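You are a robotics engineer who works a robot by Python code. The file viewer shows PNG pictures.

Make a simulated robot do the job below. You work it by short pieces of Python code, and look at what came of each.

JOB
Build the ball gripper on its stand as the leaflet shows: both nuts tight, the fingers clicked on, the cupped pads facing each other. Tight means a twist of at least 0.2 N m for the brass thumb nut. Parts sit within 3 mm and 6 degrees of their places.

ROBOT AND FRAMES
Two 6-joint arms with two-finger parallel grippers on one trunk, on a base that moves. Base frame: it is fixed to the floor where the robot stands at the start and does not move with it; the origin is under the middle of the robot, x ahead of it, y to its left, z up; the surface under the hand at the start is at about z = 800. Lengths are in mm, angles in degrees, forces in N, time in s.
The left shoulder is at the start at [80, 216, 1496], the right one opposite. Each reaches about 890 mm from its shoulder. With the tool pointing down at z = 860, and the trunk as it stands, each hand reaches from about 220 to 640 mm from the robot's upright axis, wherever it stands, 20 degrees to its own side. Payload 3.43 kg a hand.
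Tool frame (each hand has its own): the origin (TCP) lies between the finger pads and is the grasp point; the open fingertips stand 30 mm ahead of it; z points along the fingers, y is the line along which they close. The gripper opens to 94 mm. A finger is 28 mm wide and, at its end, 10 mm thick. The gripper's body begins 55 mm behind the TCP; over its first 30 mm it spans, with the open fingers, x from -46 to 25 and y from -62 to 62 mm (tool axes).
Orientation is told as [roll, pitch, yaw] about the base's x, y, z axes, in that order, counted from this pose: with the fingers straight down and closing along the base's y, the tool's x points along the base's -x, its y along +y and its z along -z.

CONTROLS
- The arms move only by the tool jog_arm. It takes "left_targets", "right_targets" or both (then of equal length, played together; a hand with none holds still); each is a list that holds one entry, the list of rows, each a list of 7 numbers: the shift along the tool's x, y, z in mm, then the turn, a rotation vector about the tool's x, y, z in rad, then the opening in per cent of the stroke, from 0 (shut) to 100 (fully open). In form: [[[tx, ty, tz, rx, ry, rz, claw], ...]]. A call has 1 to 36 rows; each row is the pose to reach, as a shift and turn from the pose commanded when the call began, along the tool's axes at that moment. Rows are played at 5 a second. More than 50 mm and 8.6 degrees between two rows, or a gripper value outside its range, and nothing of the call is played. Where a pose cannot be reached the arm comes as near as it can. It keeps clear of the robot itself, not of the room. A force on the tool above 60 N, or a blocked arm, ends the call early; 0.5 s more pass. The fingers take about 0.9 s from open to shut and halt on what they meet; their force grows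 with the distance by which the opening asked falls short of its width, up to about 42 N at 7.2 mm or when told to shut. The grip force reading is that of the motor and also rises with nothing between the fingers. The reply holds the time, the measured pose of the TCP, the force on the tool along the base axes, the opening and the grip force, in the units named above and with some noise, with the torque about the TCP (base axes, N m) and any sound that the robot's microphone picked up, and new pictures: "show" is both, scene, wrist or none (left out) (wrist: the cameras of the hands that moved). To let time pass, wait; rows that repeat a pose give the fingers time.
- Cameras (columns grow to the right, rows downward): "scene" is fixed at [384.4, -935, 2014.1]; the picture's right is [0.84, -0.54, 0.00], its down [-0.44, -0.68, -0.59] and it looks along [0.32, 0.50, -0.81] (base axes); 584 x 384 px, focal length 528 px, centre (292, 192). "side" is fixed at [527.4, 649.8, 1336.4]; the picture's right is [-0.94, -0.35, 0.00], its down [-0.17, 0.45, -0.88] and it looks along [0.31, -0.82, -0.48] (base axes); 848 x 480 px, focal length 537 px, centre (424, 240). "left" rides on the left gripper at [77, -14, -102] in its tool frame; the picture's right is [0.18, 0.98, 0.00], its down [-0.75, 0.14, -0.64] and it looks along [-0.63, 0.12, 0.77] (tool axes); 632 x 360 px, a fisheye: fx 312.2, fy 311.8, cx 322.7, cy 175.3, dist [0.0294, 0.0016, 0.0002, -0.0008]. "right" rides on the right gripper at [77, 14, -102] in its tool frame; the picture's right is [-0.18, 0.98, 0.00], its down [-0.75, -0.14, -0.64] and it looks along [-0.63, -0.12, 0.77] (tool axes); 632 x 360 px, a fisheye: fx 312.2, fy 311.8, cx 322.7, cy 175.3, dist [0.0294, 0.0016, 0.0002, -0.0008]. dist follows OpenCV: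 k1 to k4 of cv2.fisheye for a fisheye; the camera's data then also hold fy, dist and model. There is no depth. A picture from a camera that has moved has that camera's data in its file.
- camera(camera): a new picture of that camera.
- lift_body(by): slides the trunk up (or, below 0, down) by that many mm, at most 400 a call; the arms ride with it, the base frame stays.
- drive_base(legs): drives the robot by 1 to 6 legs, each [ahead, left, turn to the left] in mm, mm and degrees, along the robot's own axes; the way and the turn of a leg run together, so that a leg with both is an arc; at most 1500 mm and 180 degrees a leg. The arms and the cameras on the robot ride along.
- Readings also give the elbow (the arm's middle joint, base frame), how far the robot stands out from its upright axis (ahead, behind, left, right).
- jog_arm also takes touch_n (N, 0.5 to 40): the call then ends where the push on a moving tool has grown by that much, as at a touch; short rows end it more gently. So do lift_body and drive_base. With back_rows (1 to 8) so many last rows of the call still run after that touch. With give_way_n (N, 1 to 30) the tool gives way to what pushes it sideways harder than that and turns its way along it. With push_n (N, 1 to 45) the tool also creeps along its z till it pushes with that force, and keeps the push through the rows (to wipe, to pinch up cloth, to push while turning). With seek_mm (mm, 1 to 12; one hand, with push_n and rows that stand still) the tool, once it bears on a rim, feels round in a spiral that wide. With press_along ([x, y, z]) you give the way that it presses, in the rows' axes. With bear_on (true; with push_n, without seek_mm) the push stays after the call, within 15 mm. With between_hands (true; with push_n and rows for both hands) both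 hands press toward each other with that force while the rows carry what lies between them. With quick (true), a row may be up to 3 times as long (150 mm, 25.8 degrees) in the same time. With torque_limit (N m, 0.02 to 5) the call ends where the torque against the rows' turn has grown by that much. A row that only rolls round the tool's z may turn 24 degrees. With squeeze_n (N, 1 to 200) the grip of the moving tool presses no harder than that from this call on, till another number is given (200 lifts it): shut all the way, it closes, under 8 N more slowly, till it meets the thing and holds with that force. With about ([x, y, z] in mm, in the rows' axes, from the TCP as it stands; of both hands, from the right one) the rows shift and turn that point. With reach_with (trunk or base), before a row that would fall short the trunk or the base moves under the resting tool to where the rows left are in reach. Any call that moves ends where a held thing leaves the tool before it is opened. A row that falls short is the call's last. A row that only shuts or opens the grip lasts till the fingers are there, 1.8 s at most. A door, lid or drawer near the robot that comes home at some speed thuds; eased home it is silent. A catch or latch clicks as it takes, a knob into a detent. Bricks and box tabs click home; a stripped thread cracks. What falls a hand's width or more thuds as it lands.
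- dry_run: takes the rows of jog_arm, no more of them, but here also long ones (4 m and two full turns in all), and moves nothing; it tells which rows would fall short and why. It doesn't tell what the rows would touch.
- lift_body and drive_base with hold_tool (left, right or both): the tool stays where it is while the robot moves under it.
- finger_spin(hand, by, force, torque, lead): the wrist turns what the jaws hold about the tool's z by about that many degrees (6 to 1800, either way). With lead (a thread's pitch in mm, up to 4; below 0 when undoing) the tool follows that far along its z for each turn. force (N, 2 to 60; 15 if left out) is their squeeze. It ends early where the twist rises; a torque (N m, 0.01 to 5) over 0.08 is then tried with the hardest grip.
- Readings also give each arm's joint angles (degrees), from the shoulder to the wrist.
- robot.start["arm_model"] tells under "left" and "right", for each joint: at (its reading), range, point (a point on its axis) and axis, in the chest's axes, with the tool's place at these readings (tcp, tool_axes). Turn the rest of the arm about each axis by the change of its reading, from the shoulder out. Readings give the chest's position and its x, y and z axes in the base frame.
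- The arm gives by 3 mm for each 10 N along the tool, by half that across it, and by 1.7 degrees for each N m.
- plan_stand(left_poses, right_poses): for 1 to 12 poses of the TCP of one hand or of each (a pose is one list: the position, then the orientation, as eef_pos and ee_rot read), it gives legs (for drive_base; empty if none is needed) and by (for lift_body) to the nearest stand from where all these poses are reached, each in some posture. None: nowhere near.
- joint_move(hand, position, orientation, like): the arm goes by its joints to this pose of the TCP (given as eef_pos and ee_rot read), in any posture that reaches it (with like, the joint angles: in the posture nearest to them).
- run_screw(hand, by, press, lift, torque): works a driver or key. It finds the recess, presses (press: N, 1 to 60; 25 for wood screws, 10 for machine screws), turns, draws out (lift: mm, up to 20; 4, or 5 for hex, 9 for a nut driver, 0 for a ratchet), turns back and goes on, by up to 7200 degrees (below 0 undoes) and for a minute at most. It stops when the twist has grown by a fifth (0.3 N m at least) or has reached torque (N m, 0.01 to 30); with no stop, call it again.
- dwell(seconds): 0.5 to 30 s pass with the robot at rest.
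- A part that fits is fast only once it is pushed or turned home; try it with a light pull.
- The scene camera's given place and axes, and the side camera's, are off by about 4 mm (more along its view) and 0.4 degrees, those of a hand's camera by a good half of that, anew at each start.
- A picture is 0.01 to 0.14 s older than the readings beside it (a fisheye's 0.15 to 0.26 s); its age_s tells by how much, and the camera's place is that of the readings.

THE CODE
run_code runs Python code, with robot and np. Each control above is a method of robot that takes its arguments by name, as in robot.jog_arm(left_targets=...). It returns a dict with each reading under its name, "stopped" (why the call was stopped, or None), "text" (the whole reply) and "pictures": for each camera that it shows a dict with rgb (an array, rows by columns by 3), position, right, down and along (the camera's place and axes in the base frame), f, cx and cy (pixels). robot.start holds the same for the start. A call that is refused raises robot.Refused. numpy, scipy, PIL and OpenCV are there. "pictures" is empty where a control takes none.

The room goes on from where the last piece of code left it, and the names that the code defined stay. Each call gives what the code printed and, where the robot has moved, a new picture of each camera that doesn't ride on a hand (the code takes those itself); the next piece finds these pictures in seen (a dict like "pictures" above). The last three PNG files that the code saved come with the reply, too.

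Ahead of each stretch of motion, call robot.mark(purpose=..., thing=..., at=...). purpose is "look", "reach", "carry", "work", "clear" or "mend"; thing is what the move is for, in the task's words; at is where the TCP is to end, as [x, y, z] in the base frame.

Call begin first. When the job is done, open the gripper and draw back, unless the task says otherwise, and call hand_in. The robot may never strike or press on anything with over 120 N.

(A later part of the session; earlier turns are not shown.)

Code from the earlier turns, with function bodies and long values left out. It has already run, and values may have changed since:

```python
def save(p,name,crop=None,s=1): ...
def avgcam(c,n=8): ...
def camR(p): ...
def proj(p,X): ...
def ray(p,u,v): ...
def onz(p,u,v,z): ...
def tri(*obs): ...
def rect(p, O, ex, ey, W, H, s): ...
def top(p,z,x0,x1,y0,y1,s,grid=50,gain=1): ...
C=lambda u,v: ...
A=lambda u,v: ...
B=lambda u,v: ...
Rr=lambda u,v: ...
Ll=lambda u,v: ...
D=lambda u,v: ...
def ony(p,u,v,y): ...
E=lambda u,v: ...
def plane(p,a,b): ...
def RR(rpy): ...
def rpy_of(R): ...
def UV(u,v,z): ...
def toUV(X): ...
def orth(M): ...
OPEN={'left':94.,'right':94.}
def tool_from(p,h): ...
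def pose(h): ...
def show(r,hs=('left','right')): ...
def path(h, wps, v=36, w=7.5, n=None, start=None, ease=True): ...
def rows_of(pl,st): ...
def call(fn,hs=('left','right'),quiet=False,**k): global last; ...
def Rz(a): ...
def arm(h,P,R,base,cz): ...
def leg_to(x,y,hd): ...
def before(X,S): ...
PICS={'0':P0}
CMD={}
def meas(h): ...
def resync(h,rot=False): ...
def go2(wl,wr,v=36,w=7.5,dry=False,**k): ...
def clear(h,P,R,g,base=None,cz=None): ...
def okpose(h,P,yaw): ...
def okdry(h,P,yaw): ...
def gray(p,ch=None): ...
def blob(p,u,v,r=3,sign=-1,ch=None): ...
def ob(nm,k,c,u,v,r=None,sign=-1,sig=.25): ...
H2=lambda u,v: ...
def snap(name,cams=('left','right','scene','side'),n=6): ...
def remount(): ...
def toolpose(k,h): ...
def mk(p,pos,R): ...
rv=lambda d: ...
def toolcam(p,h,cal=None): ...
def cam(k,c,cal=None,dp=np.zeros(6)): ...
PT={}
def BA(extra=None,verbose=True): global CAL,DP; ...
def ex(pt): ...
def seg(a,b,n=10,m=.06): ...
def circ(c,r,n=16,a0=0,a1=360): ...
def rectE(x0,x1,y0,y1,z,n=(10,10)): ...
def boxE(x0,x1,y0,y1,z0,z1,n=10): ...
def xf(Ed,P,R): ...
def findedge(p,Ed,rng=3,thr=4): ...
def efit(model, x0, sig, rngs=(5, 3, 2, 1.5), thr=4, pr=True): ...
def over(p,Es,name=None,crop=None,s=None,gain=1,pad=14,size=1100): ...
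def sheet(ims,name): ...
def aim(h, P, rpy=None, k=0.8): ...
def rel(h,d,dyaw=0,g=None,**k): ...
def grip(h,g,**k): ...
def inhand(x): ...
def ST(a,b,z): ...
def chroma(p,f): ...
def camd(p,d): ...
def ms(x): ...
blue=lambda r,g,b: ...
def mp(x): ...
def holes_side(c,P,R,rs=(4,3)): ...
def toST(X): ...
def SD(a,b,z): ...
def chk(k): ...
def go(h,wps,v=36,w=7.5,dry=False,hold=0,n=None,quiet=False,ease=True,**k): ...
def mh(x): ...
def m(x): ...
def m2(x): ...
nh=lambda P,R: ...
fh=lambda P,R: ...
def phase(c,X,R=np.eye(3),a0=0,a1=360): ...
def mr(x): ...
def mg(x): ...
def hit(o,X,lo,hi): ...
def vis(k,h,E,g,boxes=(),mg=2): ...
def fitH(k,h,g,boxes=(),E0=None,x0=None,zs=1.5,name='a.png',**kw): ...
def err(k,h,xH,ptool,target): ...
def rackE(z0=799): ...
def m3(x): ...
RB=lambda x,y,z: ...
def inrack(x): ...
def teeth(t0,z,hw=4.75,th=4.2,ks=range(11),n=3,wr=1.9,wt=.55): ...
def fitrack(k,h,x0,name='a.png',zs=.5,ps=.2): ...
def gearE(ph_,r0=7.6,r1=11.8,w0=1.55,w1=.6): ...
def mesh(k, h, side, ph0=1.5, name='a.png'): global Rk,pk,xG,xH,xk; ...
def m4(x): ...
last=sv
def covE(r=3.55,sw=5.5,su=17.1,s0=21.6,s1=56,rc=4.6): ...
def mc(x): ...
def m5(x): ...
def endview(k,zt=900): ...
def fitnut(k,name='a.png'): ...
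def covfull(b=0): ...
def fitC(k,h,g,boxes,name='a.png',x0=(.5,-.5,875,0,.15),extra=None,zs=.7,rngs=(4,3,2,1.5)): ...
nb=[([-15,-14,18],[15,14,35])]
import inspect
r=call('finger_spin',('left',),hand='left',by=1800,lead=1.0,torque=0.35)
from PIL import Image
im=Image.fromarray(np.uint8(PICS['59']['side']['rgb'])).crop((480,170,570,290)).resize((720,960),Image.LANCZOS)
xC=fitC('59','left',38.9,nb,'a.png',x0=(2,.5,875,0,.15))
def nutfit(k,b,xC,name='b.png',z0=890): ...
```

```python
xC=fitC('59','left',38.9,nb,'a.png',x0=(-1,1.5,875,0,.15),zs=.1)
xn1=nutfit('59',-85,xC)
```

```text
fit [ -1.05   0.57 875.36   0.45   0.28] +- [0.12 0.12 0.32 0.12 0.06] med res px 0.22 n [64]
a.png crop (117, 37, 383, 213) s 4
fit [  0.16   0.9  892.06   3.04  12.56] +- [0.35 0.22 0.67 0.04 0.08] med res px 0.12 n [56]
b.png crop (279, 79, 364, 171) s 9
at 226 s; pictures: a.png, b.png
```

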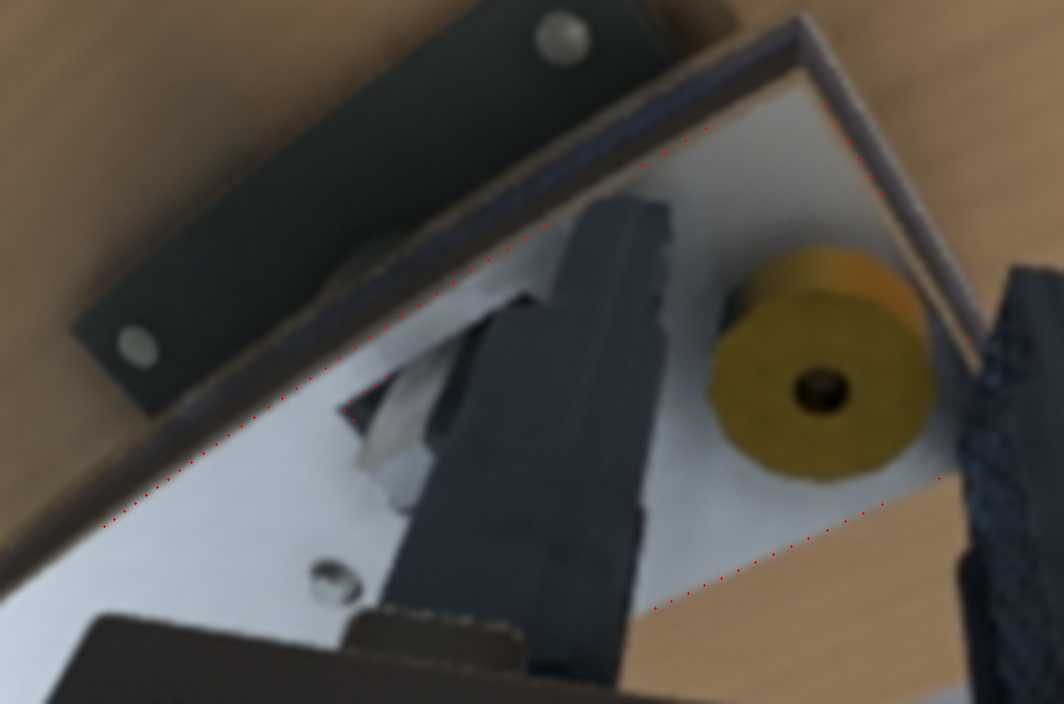

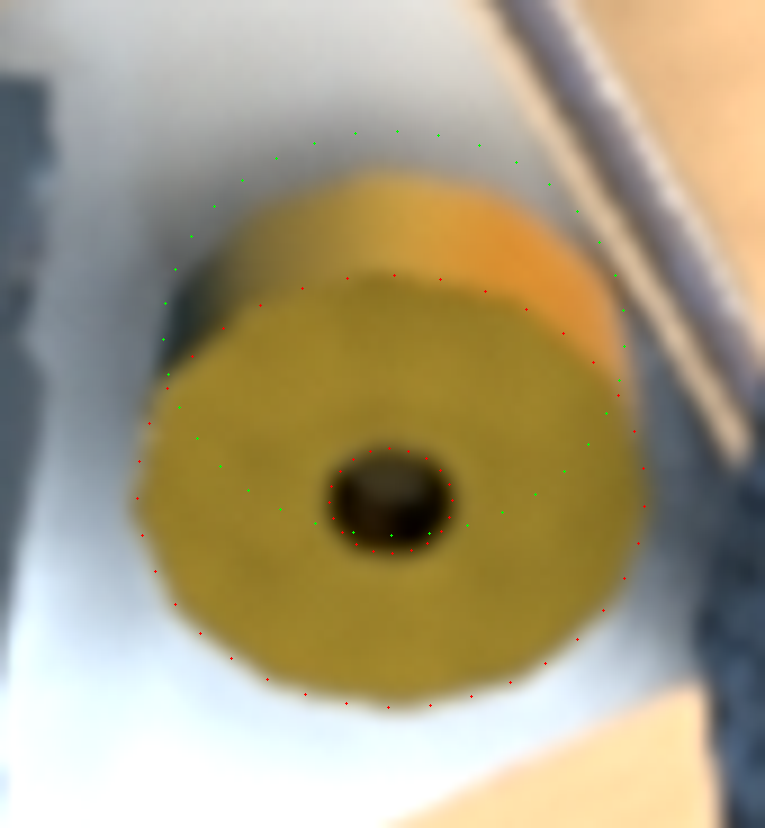

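```python
robot.mark(purpose='work',thing='brass thumb nut',at=[float(x) for x in ST(0,-85,910.5)])
r=call('jog_arm',('left',),left_targets=[[[0,0,-4,0,0,0,38.9/94*100]]])
r=call('finger_spin',('left',),hand='left',by=1080,lead=1.0,torque=0.35)
print(r['text'])
```

```text
t 226.2 stopped None base [310.0, -135.6, -34.9] chest [309.7, -135.9, 1505.7]
  left read [681.2, -308.0, 912.9] [-0.6, 0.7, 150.2] cam [ 680.24 -306.5   914.03] [ -0.64   0.62 150.14] uv [ 616.68 -419.97] F [-0.2, -0.3, -0.6] T [0.0, 0.03, 0.01] w 38.9 0.0 q [-24.7, -0.5, 0.0, 92.7, -0.8, -92.0, -150.4]
   | left joints allow a turn about the tool's z of: [20.0, -320.0]
t 275.7 stopped the twist at the wrist rose to the torque asked for base [310.0, -135.6, -34.9] chest [309.8, -135.9, 1505.7]
  left read [681.4, -309.3, 909.5] [-0.1, -0.7, 19.6] cam [ 682.47 -308.72  911.5 ] [-0.05 -0.73 19.55] uv [ 618.49 -422.54] F [-0.1, 0.2, -1.2] T [0.03, 0.0, 0.02] w 39.6 0.0 q [-24.5, -0.3, 0.0, 92.0, -0.7, -91.4, 78.9]
   | left_mean force: [0.34, -0.03, 0.31]
   | right_mean force: [-0.45, 0.01, 0.22]
   | fingers rolled: 491.0
   | strokes: 9
   | stopped: the twist at the wrist rose to the torque asked for
clock: 275.7
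left_eef_pos: [681.4, -309.3, 909.5]
left_ee_rot: [-0.1, -0.7, 19.6]
left_wrist_force: [-0.1, 0.2, -1.2]
left_mean force: [0.34, -0.03, 0.31]
left_ft_torque: [0.03, 0.0, 0.02]
left_width: 39.6
left_gripper_force: 0.0
left_joint angles: [-24.5, -0.3, 0.0, 92.0, -0.7, -91.4, 78.9]
left_elbow: [519.4, -36.8, 1145.3]
right_eef_pos: [481.6, -655.7, 1030.3]
right_ee_rot: [-0.1, 0.0, 6.1]
right_wrist_force: [-0.1, 0.1, -0.7]
right_mean force: [-0.45, 0.01, 0.22]
right_ft_torque: [0.04, -0.02, -0.01]
right_width: 40.4
right_gripper_force: 0.0
right_joint angles: [17.6, 4.8, 0.0, 107.7, 0.0, -112.3, -58.6]
right_elbow: [291.8, -409.8, 1149.3]
trunk travel left (down, up): [-837.0, 3.0]
robot x, y, heading: [310.0, -135.6, -34.9]
stands out: [488.0, 397.0, 361.0, 390.0]
chest position: [309.8, -135.9, 1505.7]
chest axes: [[0.8203, -0.5719, -0.0002], [0.5719, 0.8203, 0.0], [0.0002, -0.0002, 1.0]]
fingers rolled: 491.0
strokes: 9
stopped: the twist at the wrist rose to the torque asked for
at 276 s; pictures: scene, side
```

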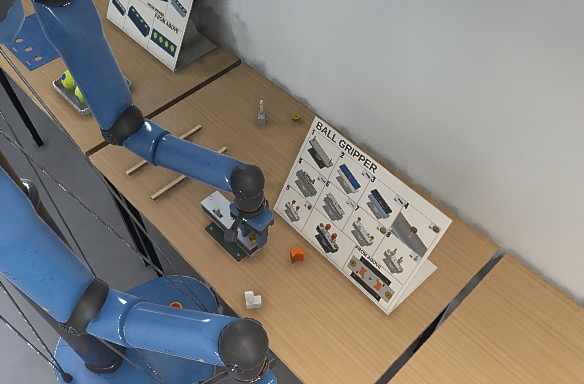

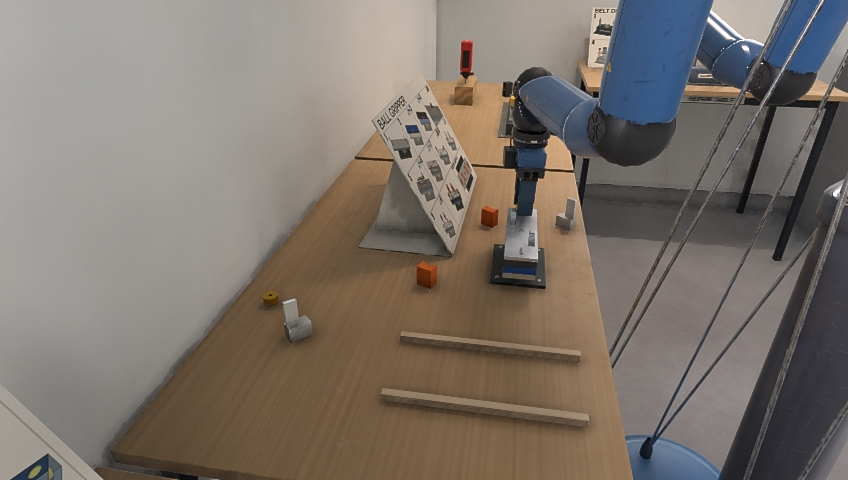

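```python
snap('60')
xC=fitC('60','left',39.6,nb,'a.png',x0=(1.5,.5,875,0,.15),zs=.1)
xn1=nutfit('60',-85,xC)
print(toST(toolpose('60','left')[0]))
print(PT)
```

```text
fit [  0.27  -0.26 875.09   0.26   0.1 ] +- [0.05 0.08 0.09 0.02 0.03] med res px 0.1 n [140]
a.png crop (258, 40, 600, 243) s 3
fit [ -0.06   0.36 891.34   3.07  12.6 ] +- [0.3  0.11 0.49 0.04 0.06] med res px 0.14 n [56]
b.png crop (280, 79, 363, 169) s 10
[ -0.6  -85.18 910.5 ]
{'BL': array([ 794.23, -213.7 ,  801.47]), 'BR': array([ 860.41, -628.29,  803.57]), 'TL': array([ 942.02, -189.07, 1062.17]), 'TR': array([1010.93, -602.66, 1059.77]), 'br': array([1090.72, -196.41,  807.38]), 'cc': array([865.26,  59.58, 803.72]), 'cl': array([841.22, 140.77, 803.75]), 'cr': array([889.28, -22.01, 803.73]), 'fc': array([ 867.77, -542.3 ,  844.9 ]), 'fl': array([ 858.52, -485.55,  845.32]), 'fr': array([ 877.5 , -599.27,  844.2 ]), 'hc': array([554.9 ,  68.45, 814.14]), 'hl': array([538.98, 151.64, 824.65]), 'hr': array([570.87, -15.07, 824.6 ]), 'n1': array([1036.19,   39.22,  813.3 ]), 'n2': array([957.38, -73.87, 813.34]), 'pi': array([761.59, -29.1 , 808.09]), 's1': array([ 619.41, -178.62,  807.06]), 's2': array([ 640.  , -288.32,  806.78]), 'stL': array([ 650.76, -142.21,  885.92]), 'stR': array([ 682.12, -309.  ,  885.83]), 's3': array([ 692.58, -161.73,  807.94])}
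at 276 s; pictures: a.png, b.png
```

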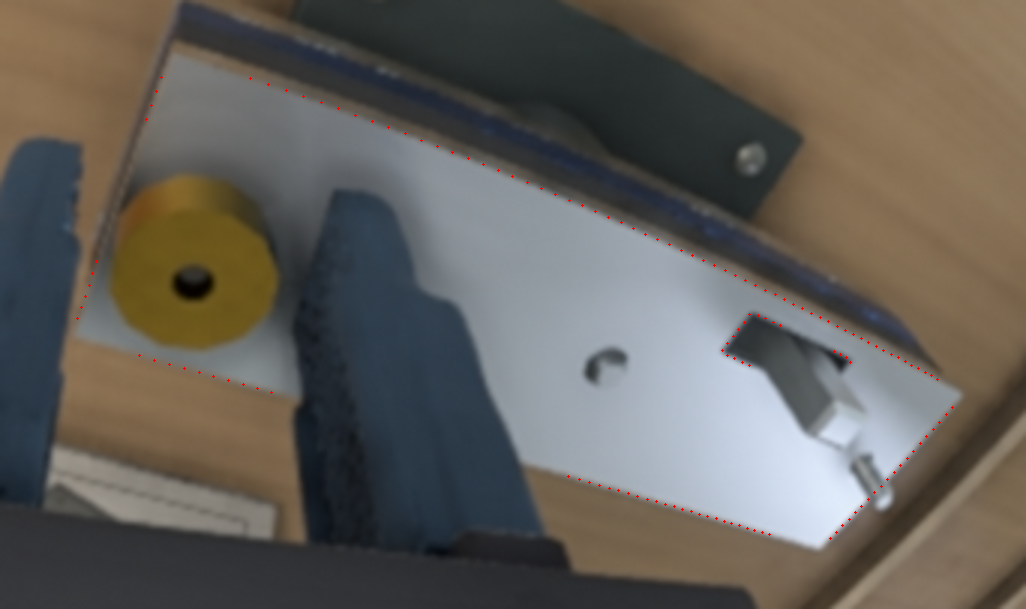

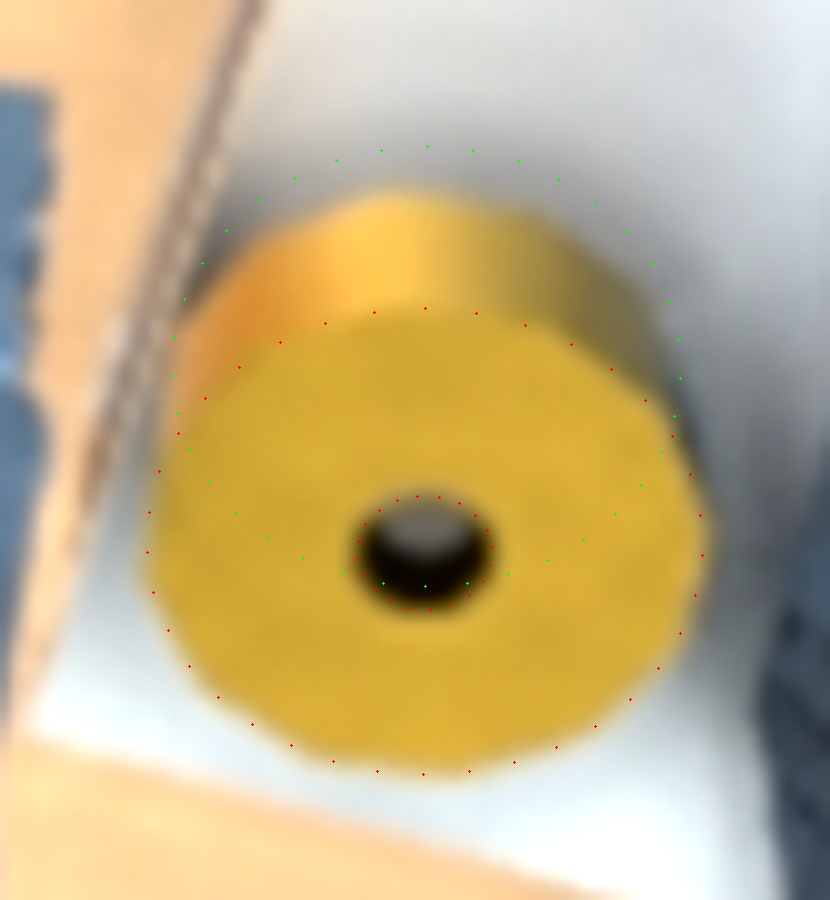

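```python
resync('left',True);OPEN['left']=39.6
print(CMD['left'][0],rpy_of(CMD['left'][1]))
N1=PT['n1'];P0=CMD['left'][0]
wps=[(P0+[0,0,50],None,40),(UV(690,-240,975),[0,0,12],44),([N1[0],N1[1],925],[0,0,10.71],44)]
pl=go('left',wps,dry=True)
for p in pl[::2]+[pl[-1]]: print(toUV(p[0]),p[0][2].round(),clear('left',p[0],p[1],p[2]))
print(clear('left',np.r_[N1[:2],832.5],RR([0,0,10.7]),44,cz=1435.7))
for z in (950,925,910): print(clear('left',ST(0,85,z),RR([0,0,10.7]),44))
```

```text
[ 681.94 -309.01  910.5 ] [-0.08 -0.71 19.58]
18 every row is in reach
[ 617.92 -422.73  926.53] 927.0 {'fore': 232, 'elbow': 380, 'hand': 139, 'cam': 279, 'r': 516, 'j6': 94, 'az': -24}
[ 631.55 -388.17  963.24] 963.0 {'fore': 239, 'elbow': 398, 'hand': 147, 'cam': 286, 'r': 471, 'j6': 101, 'az': -20}
[ 657.62 -322.08  968.49] 968.0 {'fore': 220, 'elbow': 436, 'hand': 129, 'cam': 268, 'r': 438, 'j6': 102, 'az': -9}
[ 685.04 -257.5   973.23] 973.0 {'fore': 213, 'elbow': 465, 'hand': 123, 'cam': 257, 'r': 416, 'j6': 102, 'az': 4}
[ 741.29 -224.99  967.4 ] 967.0 {'fore': 183, 'elbow': 437, 'hand': 105, 'cam': 221, 'r': 438, 'j6': 102, 'az': 17}
[ 808.98 -205.18  957.36] 957.0 {'fore': 152, 'elbow': 390, 'hand': 94, 'cam': 178, 'r': 482, 'j6': 100, 'az': 25}
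[ 876.66 -185.38  947.33] 947.0 {'fore': 145, 'elbow': 345, 'hand': 109, 'cam': 152, 'r': 532, 'j6': 97, 'az': 31}
[ 944.34 -165.57  937.29] 937.0 {'fore': 162, 'elbow': 307, 'hand': 133, 'cam': 150, 'r': 586, 'j6': 92, 'az': 36}
[1012.03 -145.76  927.26] 927.0 {'fore': 187, 'elbow': 277, 'hand': 179, 'cam': 173, 'r': 644, 'j6': 82, 'az': 39}
[1027.25 -141.31  925.  ] 925.0 {'fore': 193, 'elbow': 274, 'hand': 191, 'cam': 180, 'r': 657, 'j6': 79, 'az': 40}
{'fore': 176, 'elbow': 241, 'hand': 220, 'cam': 197, 'r': 670, 'j6': 73, 'az': 40}
{'fore': 260, 'elbow': 516, 'hand': 169, 'cam': 306, 'r': 406, 'j6': 96, 'az': -7}
{'fore': 248, 'elbow': 515, 'hand': 158, 'cam': 294, 'r': 428, 'j6': 91, 'az': -7}
{'fore': 241, 'elbow': 513, 'hand': 151, 'cam': 286, 'r': 441, 'j6': 89, 'az': -7}
at 276 s; pictures: scene, side
```

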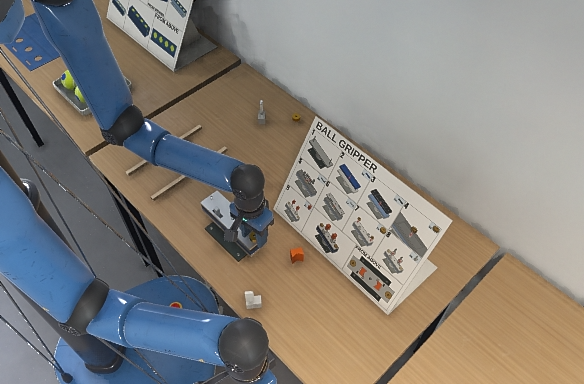

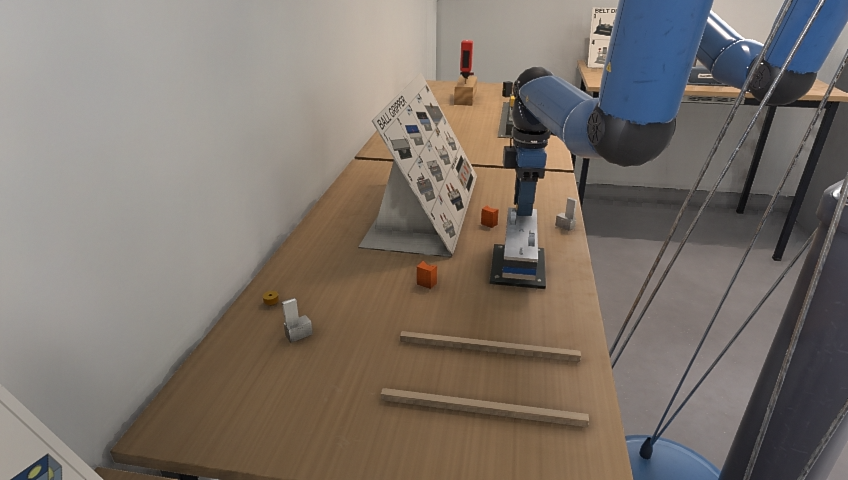

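```python
robot.mark(purpose='reach',thing='second brass thumb nut',at=[float(N1[0]),float(N1[1]),832.5])
r=go('left',wps,hold=1)
snap('61')
r=call('lift_body',by=-70)
CMD['left']=(CMD['left'][0]+[0,0,-70],CMD['left'][1])
snap('62')
print(CMD['left'][0],meas('left')[0],rpy_of(meas('left')[1]))
for k,n in(('61','a.png'),('62','b.png')): Image.fromarray(np.uint8(PICS[k]['left']['rgb'])).resize((1264,720),Image.LANCZOS).save(n)
```

```text
t 280.0 stopped None base [309.9, -135.6, -34.9] chest [309.3, -135.9, 1505.7]
  left read [1034.1, 38.1, 925.4] [-0.1, 0.0, 10.7] cam [1036.18   38.72  926.19] [-0.04 -0.06 10.56] uv [1027.16 -141.8 ] F [0.1, -0.5, -0.6] T [0.06, -0.01, 0.02] w 42.6 0.0 q [39.6, 33.8, 0.0, 45.5, 0.2, -79.3, 5.9]
   | left joints allow a turn about the tool's z of: [170.0, -160.0]
  cmd [1036.19   39.22  925.  ] [ 0.    0.   10.71] stand-frame cmd [412.19 191.15 925.  ] meas [411.01 190.55 925.79]
t 281.4 stopped None base [310.0, -135.6, -34.9] chest [309.3, -136.1, 1435.6]
  left read [1036.8, 38.6, 856.1] [-0.1, 0.0, 10.7] cam [1035.84   38.64  856.32] [-0.29 -0.06 10.61] uv [1026.81 -141.82] F [0.5, 0.6, -0.1] T [-0.02, 0.02, 0.03] w 42.6 0.1 q [39.6, 33.9, 0.0, 45.5, 0.2, -79.3, 5.8]
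  right read [482.1, -656.7, 960.7] [-0.2, -0.1, 6.1] cam [ 481.65 -656.25  960.71] [-0.19 -0.11  6.2 ] uv [ 360.37 -729.92] F [-0.2, 0.3, -0.2] T [0.01, 0.0, 0.0] w 40.4 0.0 q [17.5, 4.8, 0.0, 107.7, 0.0, -112.4, -58.5]
[1036.19   39.22  855.  ] [1036.32   38.62  856.21] [-0.2  -0.03 10.65]
at 281 s; pictures: scene, side, a.png, b.png
```

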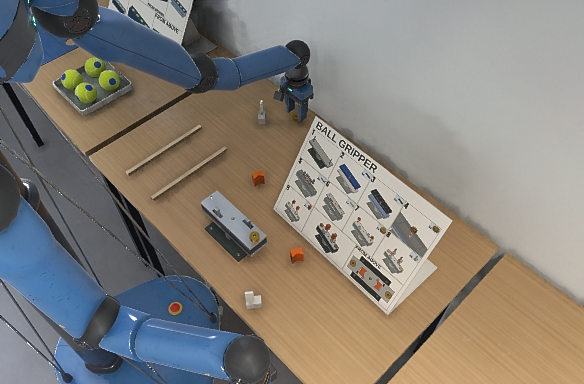

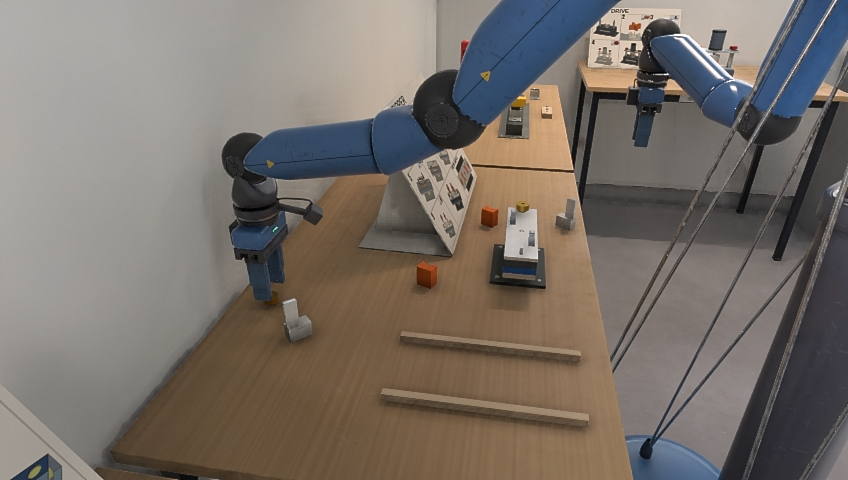

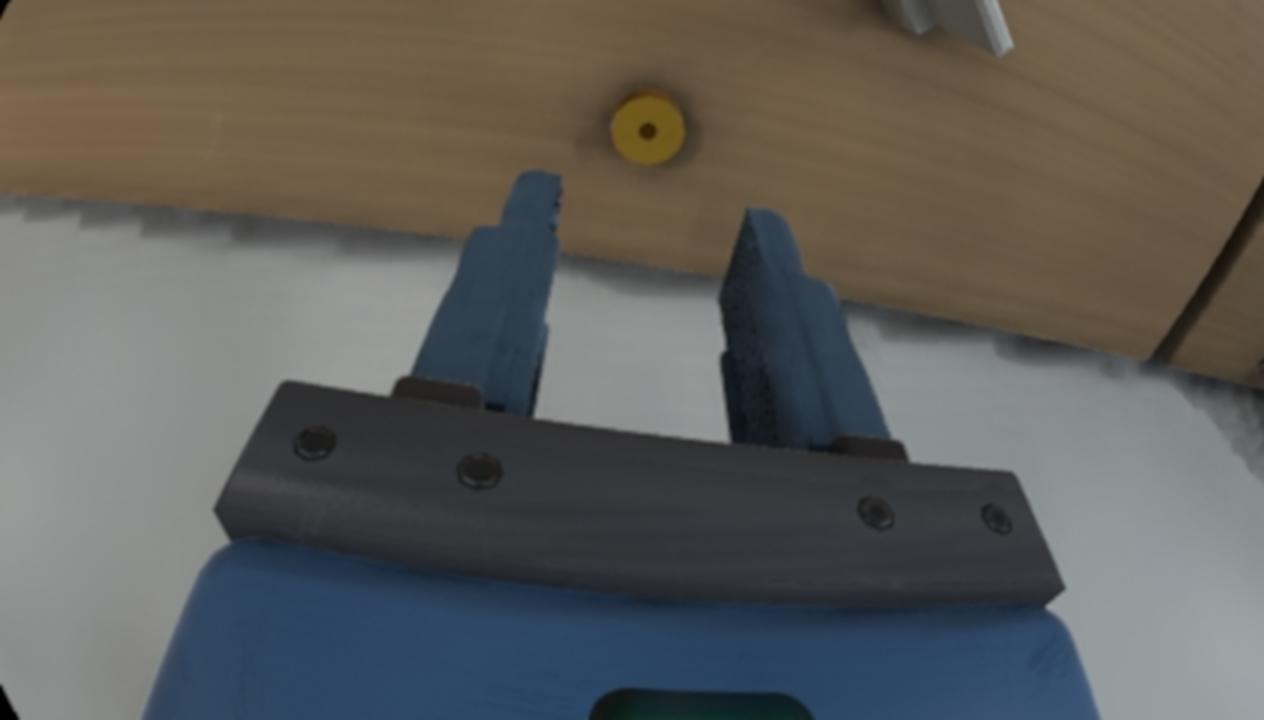

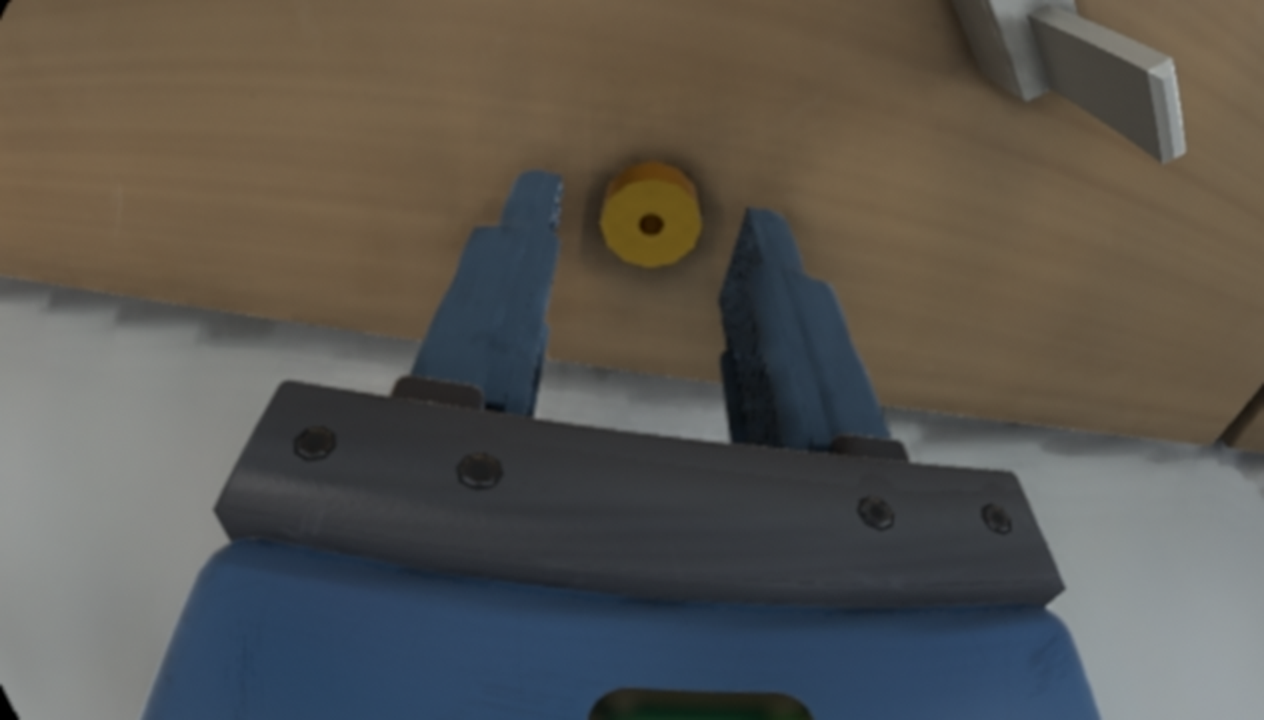

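```python
cs=[cam('61','left'),cam('62','left')]
p0=tri([(cs[0],(324,65.3)),(cs[1],(325.5,111.8))]) if False else N1
f=lambda x:[(c,np.vstack([circ(x[:3],x[3],20),circ(x[:3],x[4],36)])) for c in cs]
x=efit(f,[*N1,3.1,12.6],[4,4,1,1,1],thr=2)
f1=lambda x:f(x)[1:]
x1=efit(f1,[*x[:2],813.6,3.1,12.6],[4,4,.2,1,1],thr=2)
over(cs[1],[f1(x1)[0][1]],'a.png',gain=2,size=700)
Pt,Rt=toolpose('62','left');print(Pt,(x1[:3]-Pt)@Rt)
```

```text
fit [1033.06   38.61  823.47    2.87   12.1 ] +- [0.16 0.07 0.37 0.04 0.04] med res px 0.26 n [56, 56]
fit [1033.33   38.97  813.6     2.24   12.32] +- [0.14 0.09 0.2  0.15 0.08] med res px 0.3 n [31]
a.png crop (287, 67, 363, 138) s 9
[1036.32   38.62  856.21] [ 2.89  1.03 42.61]
at 281 s; pictures: a.png
```

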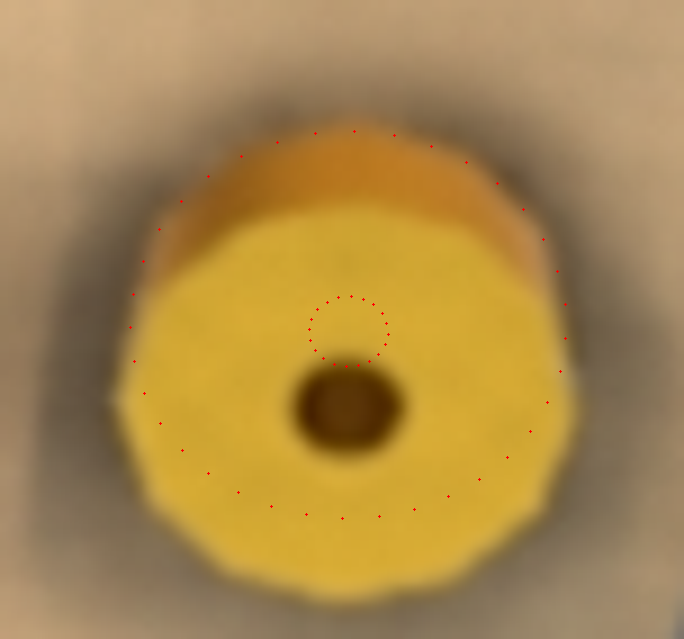

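```python
snap('63')
c=cam('63','left');Pt,Rt=toolpose('63','left');print(Pt,rpy_of(Rt),PICS['63']['left'].get('age_s'))
p0=onz(c,(325.5,111.8),813.6);print(p0)
f1=lambda x:[(c,np.vstack([circ(x[:3],x[3],20),circ(x[:3],x[4],36)]))]
x1=efit(f1,[*p0[:2],813.6,3.1,12.6],[4,4,.2,1,1],thr=2)
over(c,[f1(x1)[0][1]],'a.png',gain=2,size=700)
print((x1[:3]-Pt)@Rt)
for k in('61','62'):
    c_=cam(k,'left');f2=lambda x:[(c_,np.vstack([circ(x[:3],x[3],20),circ(x[:3],x[4],36)]))]
    efit(f2,[*x1[:2],813.6,3.1,12.6],[4,4,.2,1,1],thr=2)
```

```text
[1036.32   38.62  856.21] [-0.18 -0.02 10.66] 0.191
Traceback (most recent call last):
  File "code101", line 3, in <module>
    p0=onz(c,(325.5,111.8),813.6);print(p0)
TypeError: onz() missing 1 required positional argument: 'z'
at 281 s; pictures: none, as the robot has not moved
```

```python
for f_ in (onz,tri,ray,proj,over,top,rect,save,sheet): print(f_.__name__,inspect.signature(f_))
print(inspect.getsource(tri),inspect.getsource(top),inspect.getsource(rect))
p0=onz(c,325.5,111.8,813.6);print(p0)
f1=lambda x:[(c,np.vstack([circ(x[:3],x[3],20),circ(x[:3],x[4],36)]))]
x1=efit(f1,[*p0[:2],813.6,3.1,12.6],[4,4,.2,1,1],thr=2)
over(c,[f1(x1)[0][1]],'a.png',gain=2,size=700)
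print((x1[:3]-Pt)@Rt)
for k in('61','62'):
    c_=cam(k,'left');f2=lambda x:[(c_,np.vstack([circ(x[:3],x[3],20),circ(x[:3],x[4],36)]))]
    efit(f2,[*x1[:2],813.6,3.1,12.6],[4,4,.2,1,1],thr=2)
```

```text
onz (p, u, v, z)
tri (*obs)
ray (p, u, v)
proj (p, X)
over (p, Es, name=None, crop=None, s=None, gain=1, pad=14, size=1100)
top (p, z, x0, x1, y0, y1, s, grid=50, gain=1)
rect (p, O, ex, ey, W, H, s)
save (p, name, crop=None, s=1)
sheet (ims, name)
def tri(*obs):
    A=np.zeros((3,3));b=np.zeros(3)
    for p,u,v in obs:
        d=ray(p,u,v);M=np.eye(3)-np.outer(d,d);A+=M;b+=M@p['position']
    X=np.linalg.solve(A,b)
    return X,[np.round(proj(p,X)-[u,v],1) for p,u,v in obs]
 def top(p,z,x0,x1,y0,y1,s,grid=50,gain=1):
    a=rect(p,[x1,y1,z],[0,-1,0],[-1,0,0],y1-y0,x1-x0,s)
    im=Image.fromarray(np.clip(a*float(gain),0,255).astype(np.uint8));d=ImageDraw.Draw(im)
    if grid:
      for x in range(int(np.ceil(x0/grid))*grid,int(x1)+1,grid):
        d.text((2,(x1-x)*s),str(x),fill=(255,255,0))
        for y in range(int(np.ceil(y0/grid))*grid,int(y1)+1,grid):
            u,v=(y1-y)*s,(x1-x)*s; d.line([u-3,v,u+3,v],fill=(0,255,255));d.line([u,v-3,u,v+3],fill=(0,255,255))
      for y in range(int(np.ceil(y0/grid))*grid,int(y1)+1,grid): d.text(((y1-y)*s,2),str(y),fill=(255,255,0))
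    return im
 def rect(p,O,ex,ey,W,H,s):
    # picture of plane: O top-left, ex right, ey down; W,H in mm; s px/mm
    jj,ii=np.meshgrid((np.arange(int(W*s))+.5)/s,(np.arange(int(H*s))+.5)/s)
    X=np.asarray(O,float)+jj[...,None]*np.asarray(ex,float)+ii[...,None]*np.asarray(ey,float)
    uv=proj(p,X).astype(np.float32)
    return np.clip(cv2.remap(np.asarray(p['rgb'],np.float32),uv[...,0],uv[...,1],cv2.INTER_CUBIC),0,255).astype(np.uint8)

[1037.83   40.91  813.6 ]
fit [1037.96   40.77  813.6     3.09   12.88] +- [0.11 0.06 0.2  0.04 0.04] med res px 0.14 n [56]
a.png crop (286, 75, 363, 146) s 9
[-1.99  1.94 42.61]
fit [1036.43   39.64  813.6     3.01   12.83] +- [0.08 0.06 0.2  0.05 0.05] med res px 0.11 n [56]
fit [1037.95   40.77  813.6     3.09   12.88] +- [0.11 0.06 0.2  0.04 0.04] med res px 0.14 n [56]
at 281 s; pictures: a.png
```

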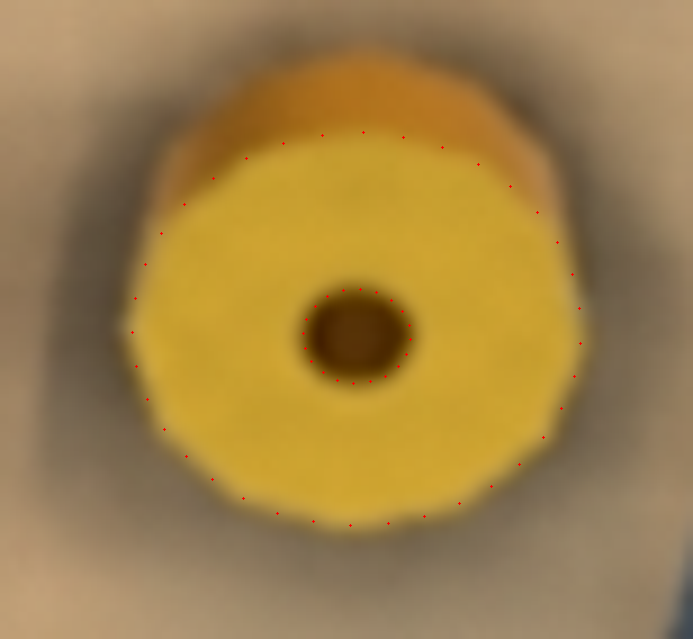

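```python
r=go('left',[(aim('left',[1037.1,40.4,833.3]),None,None)],v=12,hold=2)
ZPICK=meas('left')[0][2]
xn=fitnut('64')
```

```text
t 282.7 stopped None base [310.0, -135.6, -34.9] chest [309.2, -136.0, 1435.6]
  left read [1037.5, 39.8, 831.6] [-0.1, 0.0, 10.7] cam [1037.09   39.87  832.75] [-0.19  0.02 10.59] uv [1028.26 -140.83] F [0.2, -0.6, -0.7] T [0.04, 0.01, -0.01] w 42.6 0.1 q [39.7, 36.8, 0.0, 35.9, 0.2, -72.6, 5.7]
   | left_mean force: [-0.33, 0.11, -0.26]
   | right_mean force: [0.16, -0.01, 0.3]
   | left joints allow a turn about the tool's z of: [170.0, -160.0]
  cmd [1036.99   40.88  832.33] [ 0.    0.   10.71] stand-frame cmd [413.29 192.63 832.33] meas [413.39 191.55 832.17]
fit [-0.4   0.78 18.87  3.05 12.72] +- [0.19 0.06 0.3  0.04 0.06] med res px 0.15 n [40]
a.png crop (295, 81, 360, 169) s 7
at 283 s; pictures: scene, side, a.png
```

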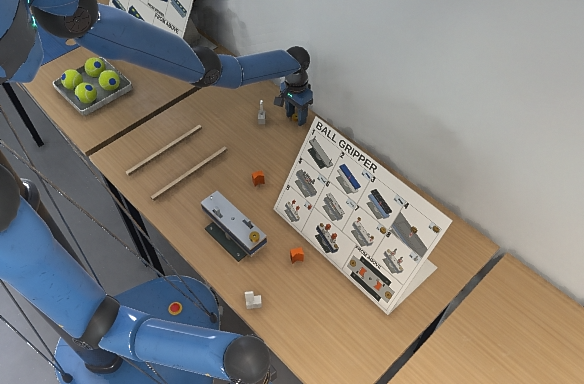

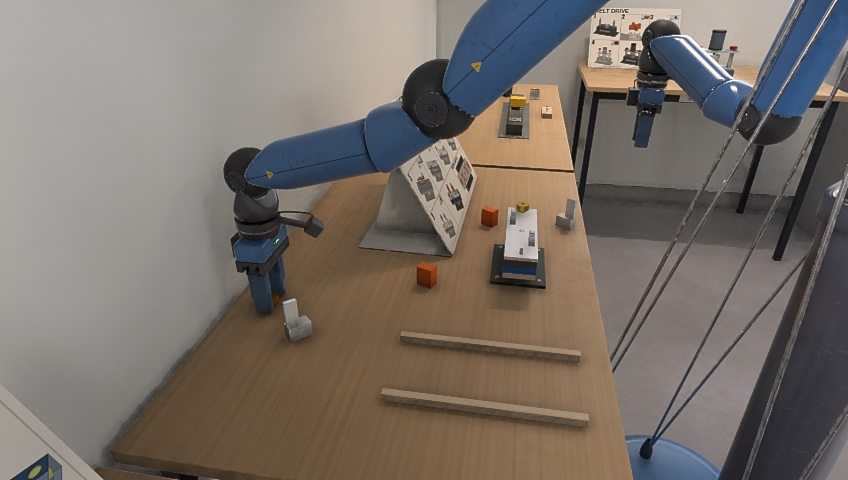

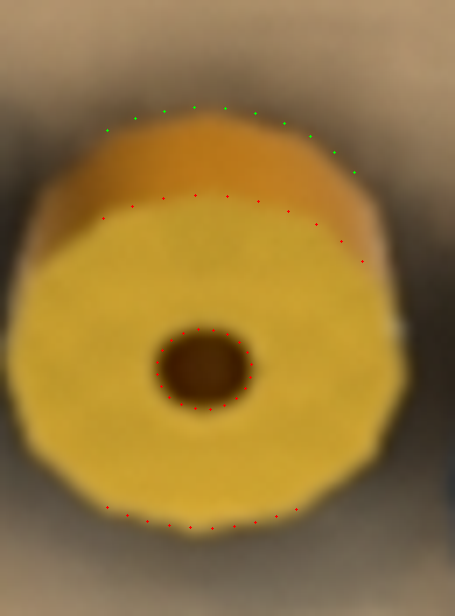

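```python
r=grip('left',0,squeeze_n=200)
assert 22<last['left_width']<27
robot.mark(purpose='carry',thing='second brass thumb nut',at=[float(x) for x in ST(0,85,915)])
r=call('lift_body',('left',),by=70)
CMD['left']=(CMD['left'][0]+[0,0,70],CMD['left'][1])
wps=[(UV(880,-180,945),None,None),(ST(30,87,950),None,None),(ST(0,85,945),None,None),(ST(0,85,925),None,None)]
r=go('left',wps,hold=2)
xn=fitnut('65','b.png');pn=np.r_[xn[:2],34.5]
xC=fitC('65','left',last['left_width'],nb,'a.png',x0=(1,0,875,0,.15),zs=.3)
print(err('65','left',xC,pn,[0,85,11]))
```

```text
t 283.7 stopped None base [310.0, -135.6, -34.9] chest [309.2, -136.1, 1435.6]
  left read [1037.7, 39.9, 832.1] [-0.1, -0.1, 10.7] cam [1037.31   40.01  833.22] [-0.24 -0.04 10.59] uv [1028.5  -140.73] F [0.1, -1.1, 1.0] T [-0.03, 0.0, -0.01] w 24.5 42.5 q [39.8, 36.7, 0.0, 36.2, 0.3, -72.7, 5.7]
   | left_mean force: [0.29, -0.3, 0.33]
   | right_mean force: [-0.13, -0.11, -0.15]
   | left joints allow a turn about the tool's z of: [170.0, -160.0]
  cmd [1036.99   40.88  832.33] [ 0.    0.   10.71] stand-frame cmd [413.29 192.63 832.33] meas [413.62 191.62 832.66]
t 285.1 stopped None base [310.0, -135.6, -34.9] chest [310.0, -135.6, 1505.9]
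  left read [1035.0, 38.6, 902.1] [-0.1, 0.0, 10.7] cam [1037.39   40.44  901.84] [-0.15 -0.19 10.69] uv [1028.65 -140.32] F [0.5, -0.1, 0.6] T [-0.03, 0.03, 0.02] w 24.5 41.8 q [39.7, 36.7, 0.0, 35.9, 0.2, -72.5, 5.7]
t 288.6 stopped None base [310.0, -135.6, -34.9] chest [309.6, -135.9, 1506.0]
  left read [648.6, -143.5, 924.5] [-0.1, 0.0, 10.7] cam [ 649.1  -141.78  925.87] [-0.11 -0.06 10.58] uv [ 614.62 -252.34] F [-1.0, -0.9, -1.4] T [0.02, -0.01, -0.01] w 24.3 42.2 q [-7.7, -24.3, 0.0, 115.4, 0.1, -90.9, 53.2]
   | left_mean force: [-0.02, -0.15, -0.79]
   | right_mean force: [-0.28, -0.17, -0.12]
   | left joints allow a turn about the tool's z of: [220.0, -110.0]
  cmd [ 650.9  -141.68  925.  ] [ 0.    0.   10.71] stand-frame cmd [ -0.  85. 925.] meas [ -2.19  84.44 925.19]
fit [-0.16  0.04 18.88  3.12 12.59] +- [0.19 0.06 0.3  0.04 0.06] med res px 0.11 n [39]
b.png crop (293, 81, 358, 169) s 7
fit [  0.4    0.18 874.76   0.11   0.15] +- [0.05 0.05 0.09 0.02 0.02] med res px 0.07 n [157]
a.png crop (11, 9, 381, 161) s 3
[ 2.26  0.76 -4.93]
at 289 s; pictures: scene, side, b.png, a.png
```

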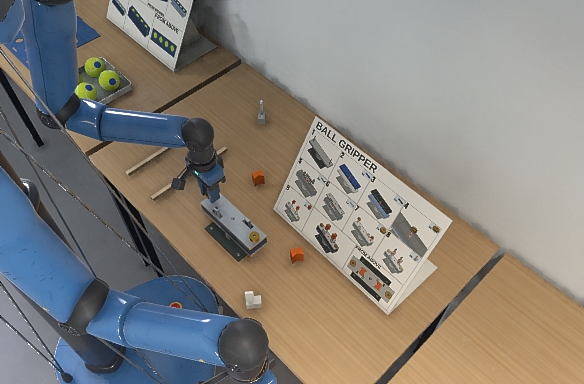

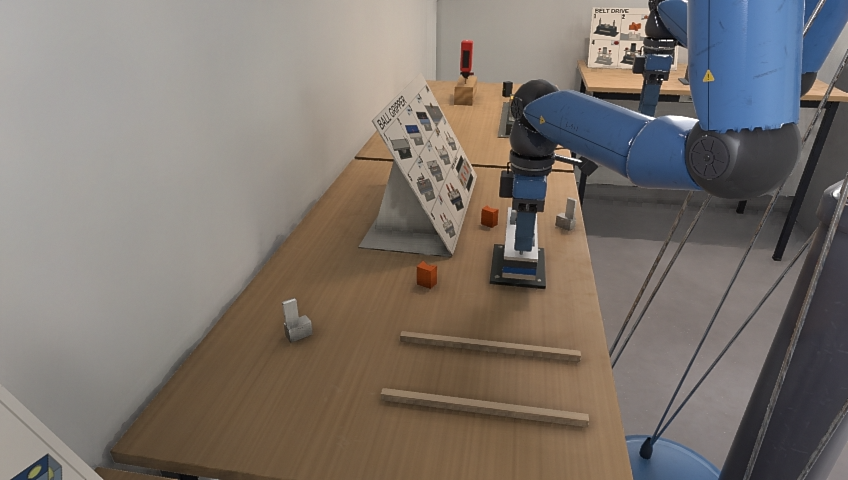

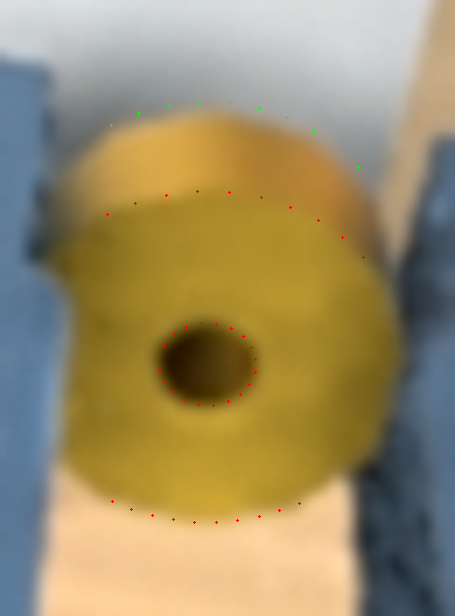

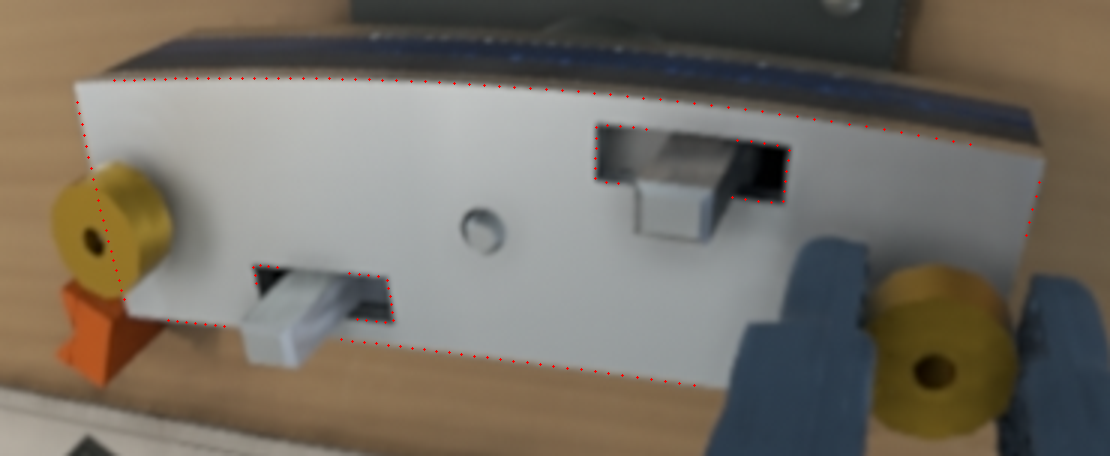

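```python
r=rel('left',SD(2.3,.7,-2.5),n=1,hold=2)
snap('66',('left',))
xC=fitC('66','left',last['left_width'],nb,None,x0=(.5,0,875,0,.15),zs=.3)
e=err('66','left',xC,pn,[0,85,11]);print(e)
```

```text
t 289.3 stopped None base [310.0, -135.6, -34.9] chest [309.8, -135.9, 1506.0]
  left read [652.4, -141.5, 921.9] [-0.1, 0.0, 10.7] cam [ 652.65 -140.23  924.22] [-0.14 -0.1  10.65] uv [ 618.38 -251.43] F [1.4, -0.6, 0.6] T [0.03, -0.01, -0.01] w 24.3 41.9 q [-6.8, -24.1, 0.0, 115.0, 0.1, -90.7, 52.3]
   | left_mean force: [-0.07, -0.55, -0.34]
   | right_mean force: [0.23, -0.55, -0.4]
   | left joints allow a turn about the tool's z of: [220.0, -120.0]
  cmd [ 653.03 -140.57  922.5 ] [ 0.    0.   10.71] stand-frame cmd [  2.3  85.7 922.5] meas [  1.74  85.5  923.06]
fit [  1.09   0.73 874.69   0.12   0.15] +- [0.04 0.04 0.09 0.02 0.02] med res px 0.08 n [160]
[-1.02  0.26 -2.87]
at 289 s; pictures: scene, side
```

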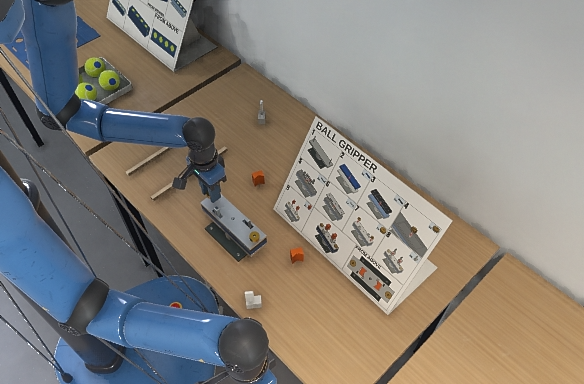

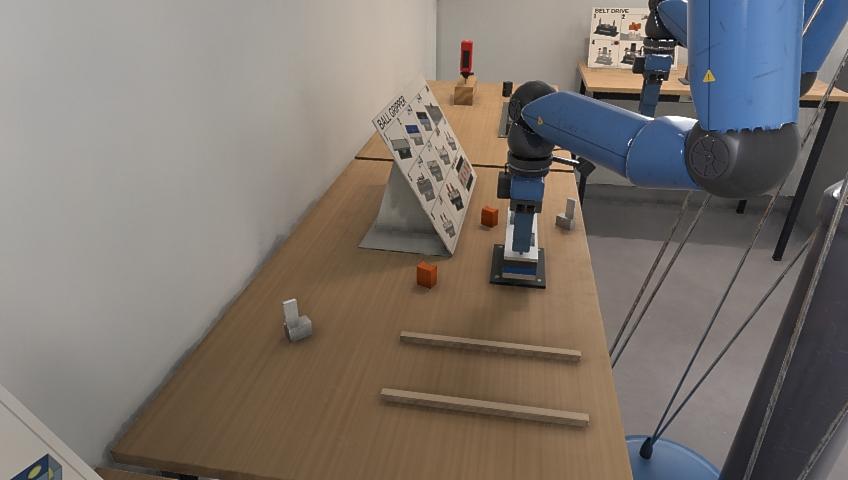

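```python
P0=CMD['left'][0]
r=go('left',[(P0+SD(-.7,.2,-1.5),None,None),(P0+SD(-.7,.2,-11),None,None)],v=1.2,ease=False,touch_n=3)
snap('67',('left',))
xC=fitC('67','left',last['left_width'],nb,'a.png',x0=(.5,0,875,0,.15),zs=.3)
e=err('67','left',xC,pn,[0,85,11]);print(e)
```

```text
t 290.4 stopped stopped in row 3 (left hand): the force on the tool changed by as much as was asked; the commanded pose now lies on the row's line, as far along as the tool got base [310.0, -135.6, -34.9] chest [309.9, -135.8, 1506.0]
  left read [650.7, -141.3, 921.9] [-0.1, 0.0, 10.7] cam [ 652.04 -140.95  922.36] [-0.1  -0.05 10.66] uv [ 617.66 -252.04] F [-0.2, 0.2, -0.8] T [-0.03, 0.0, 0.01] w 24.3 41.7 q [-6.9, -24.1, 0.0, 114.9, 0.1, -90.6, 52.4]
   | left joints allow a turn about the tool's z of: [220.0, -120.0]
   | stopped in row 3 (left hand): the force on the tool changed by as much as was asked; the commanded pose now lies on the row's line, as far along as the tool got
  cmd [ 652.63 -140.53  921.59] [ 0.    0.   10.71] stand-frame cmd [  1.91  85.81 921.59] meas [  0.56  85.46 922.13]
fit [  0.23   0.46 874.45   0.15   0.15] +- [0.05 0.05 0.09 0.02 0.02] med res px 0.08 n [158]
a.png crop (6, 5, 382, 160) s 3
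[-0.73  0.02 -2.18]
at 290 s; pictures: scene, side, a.png
```

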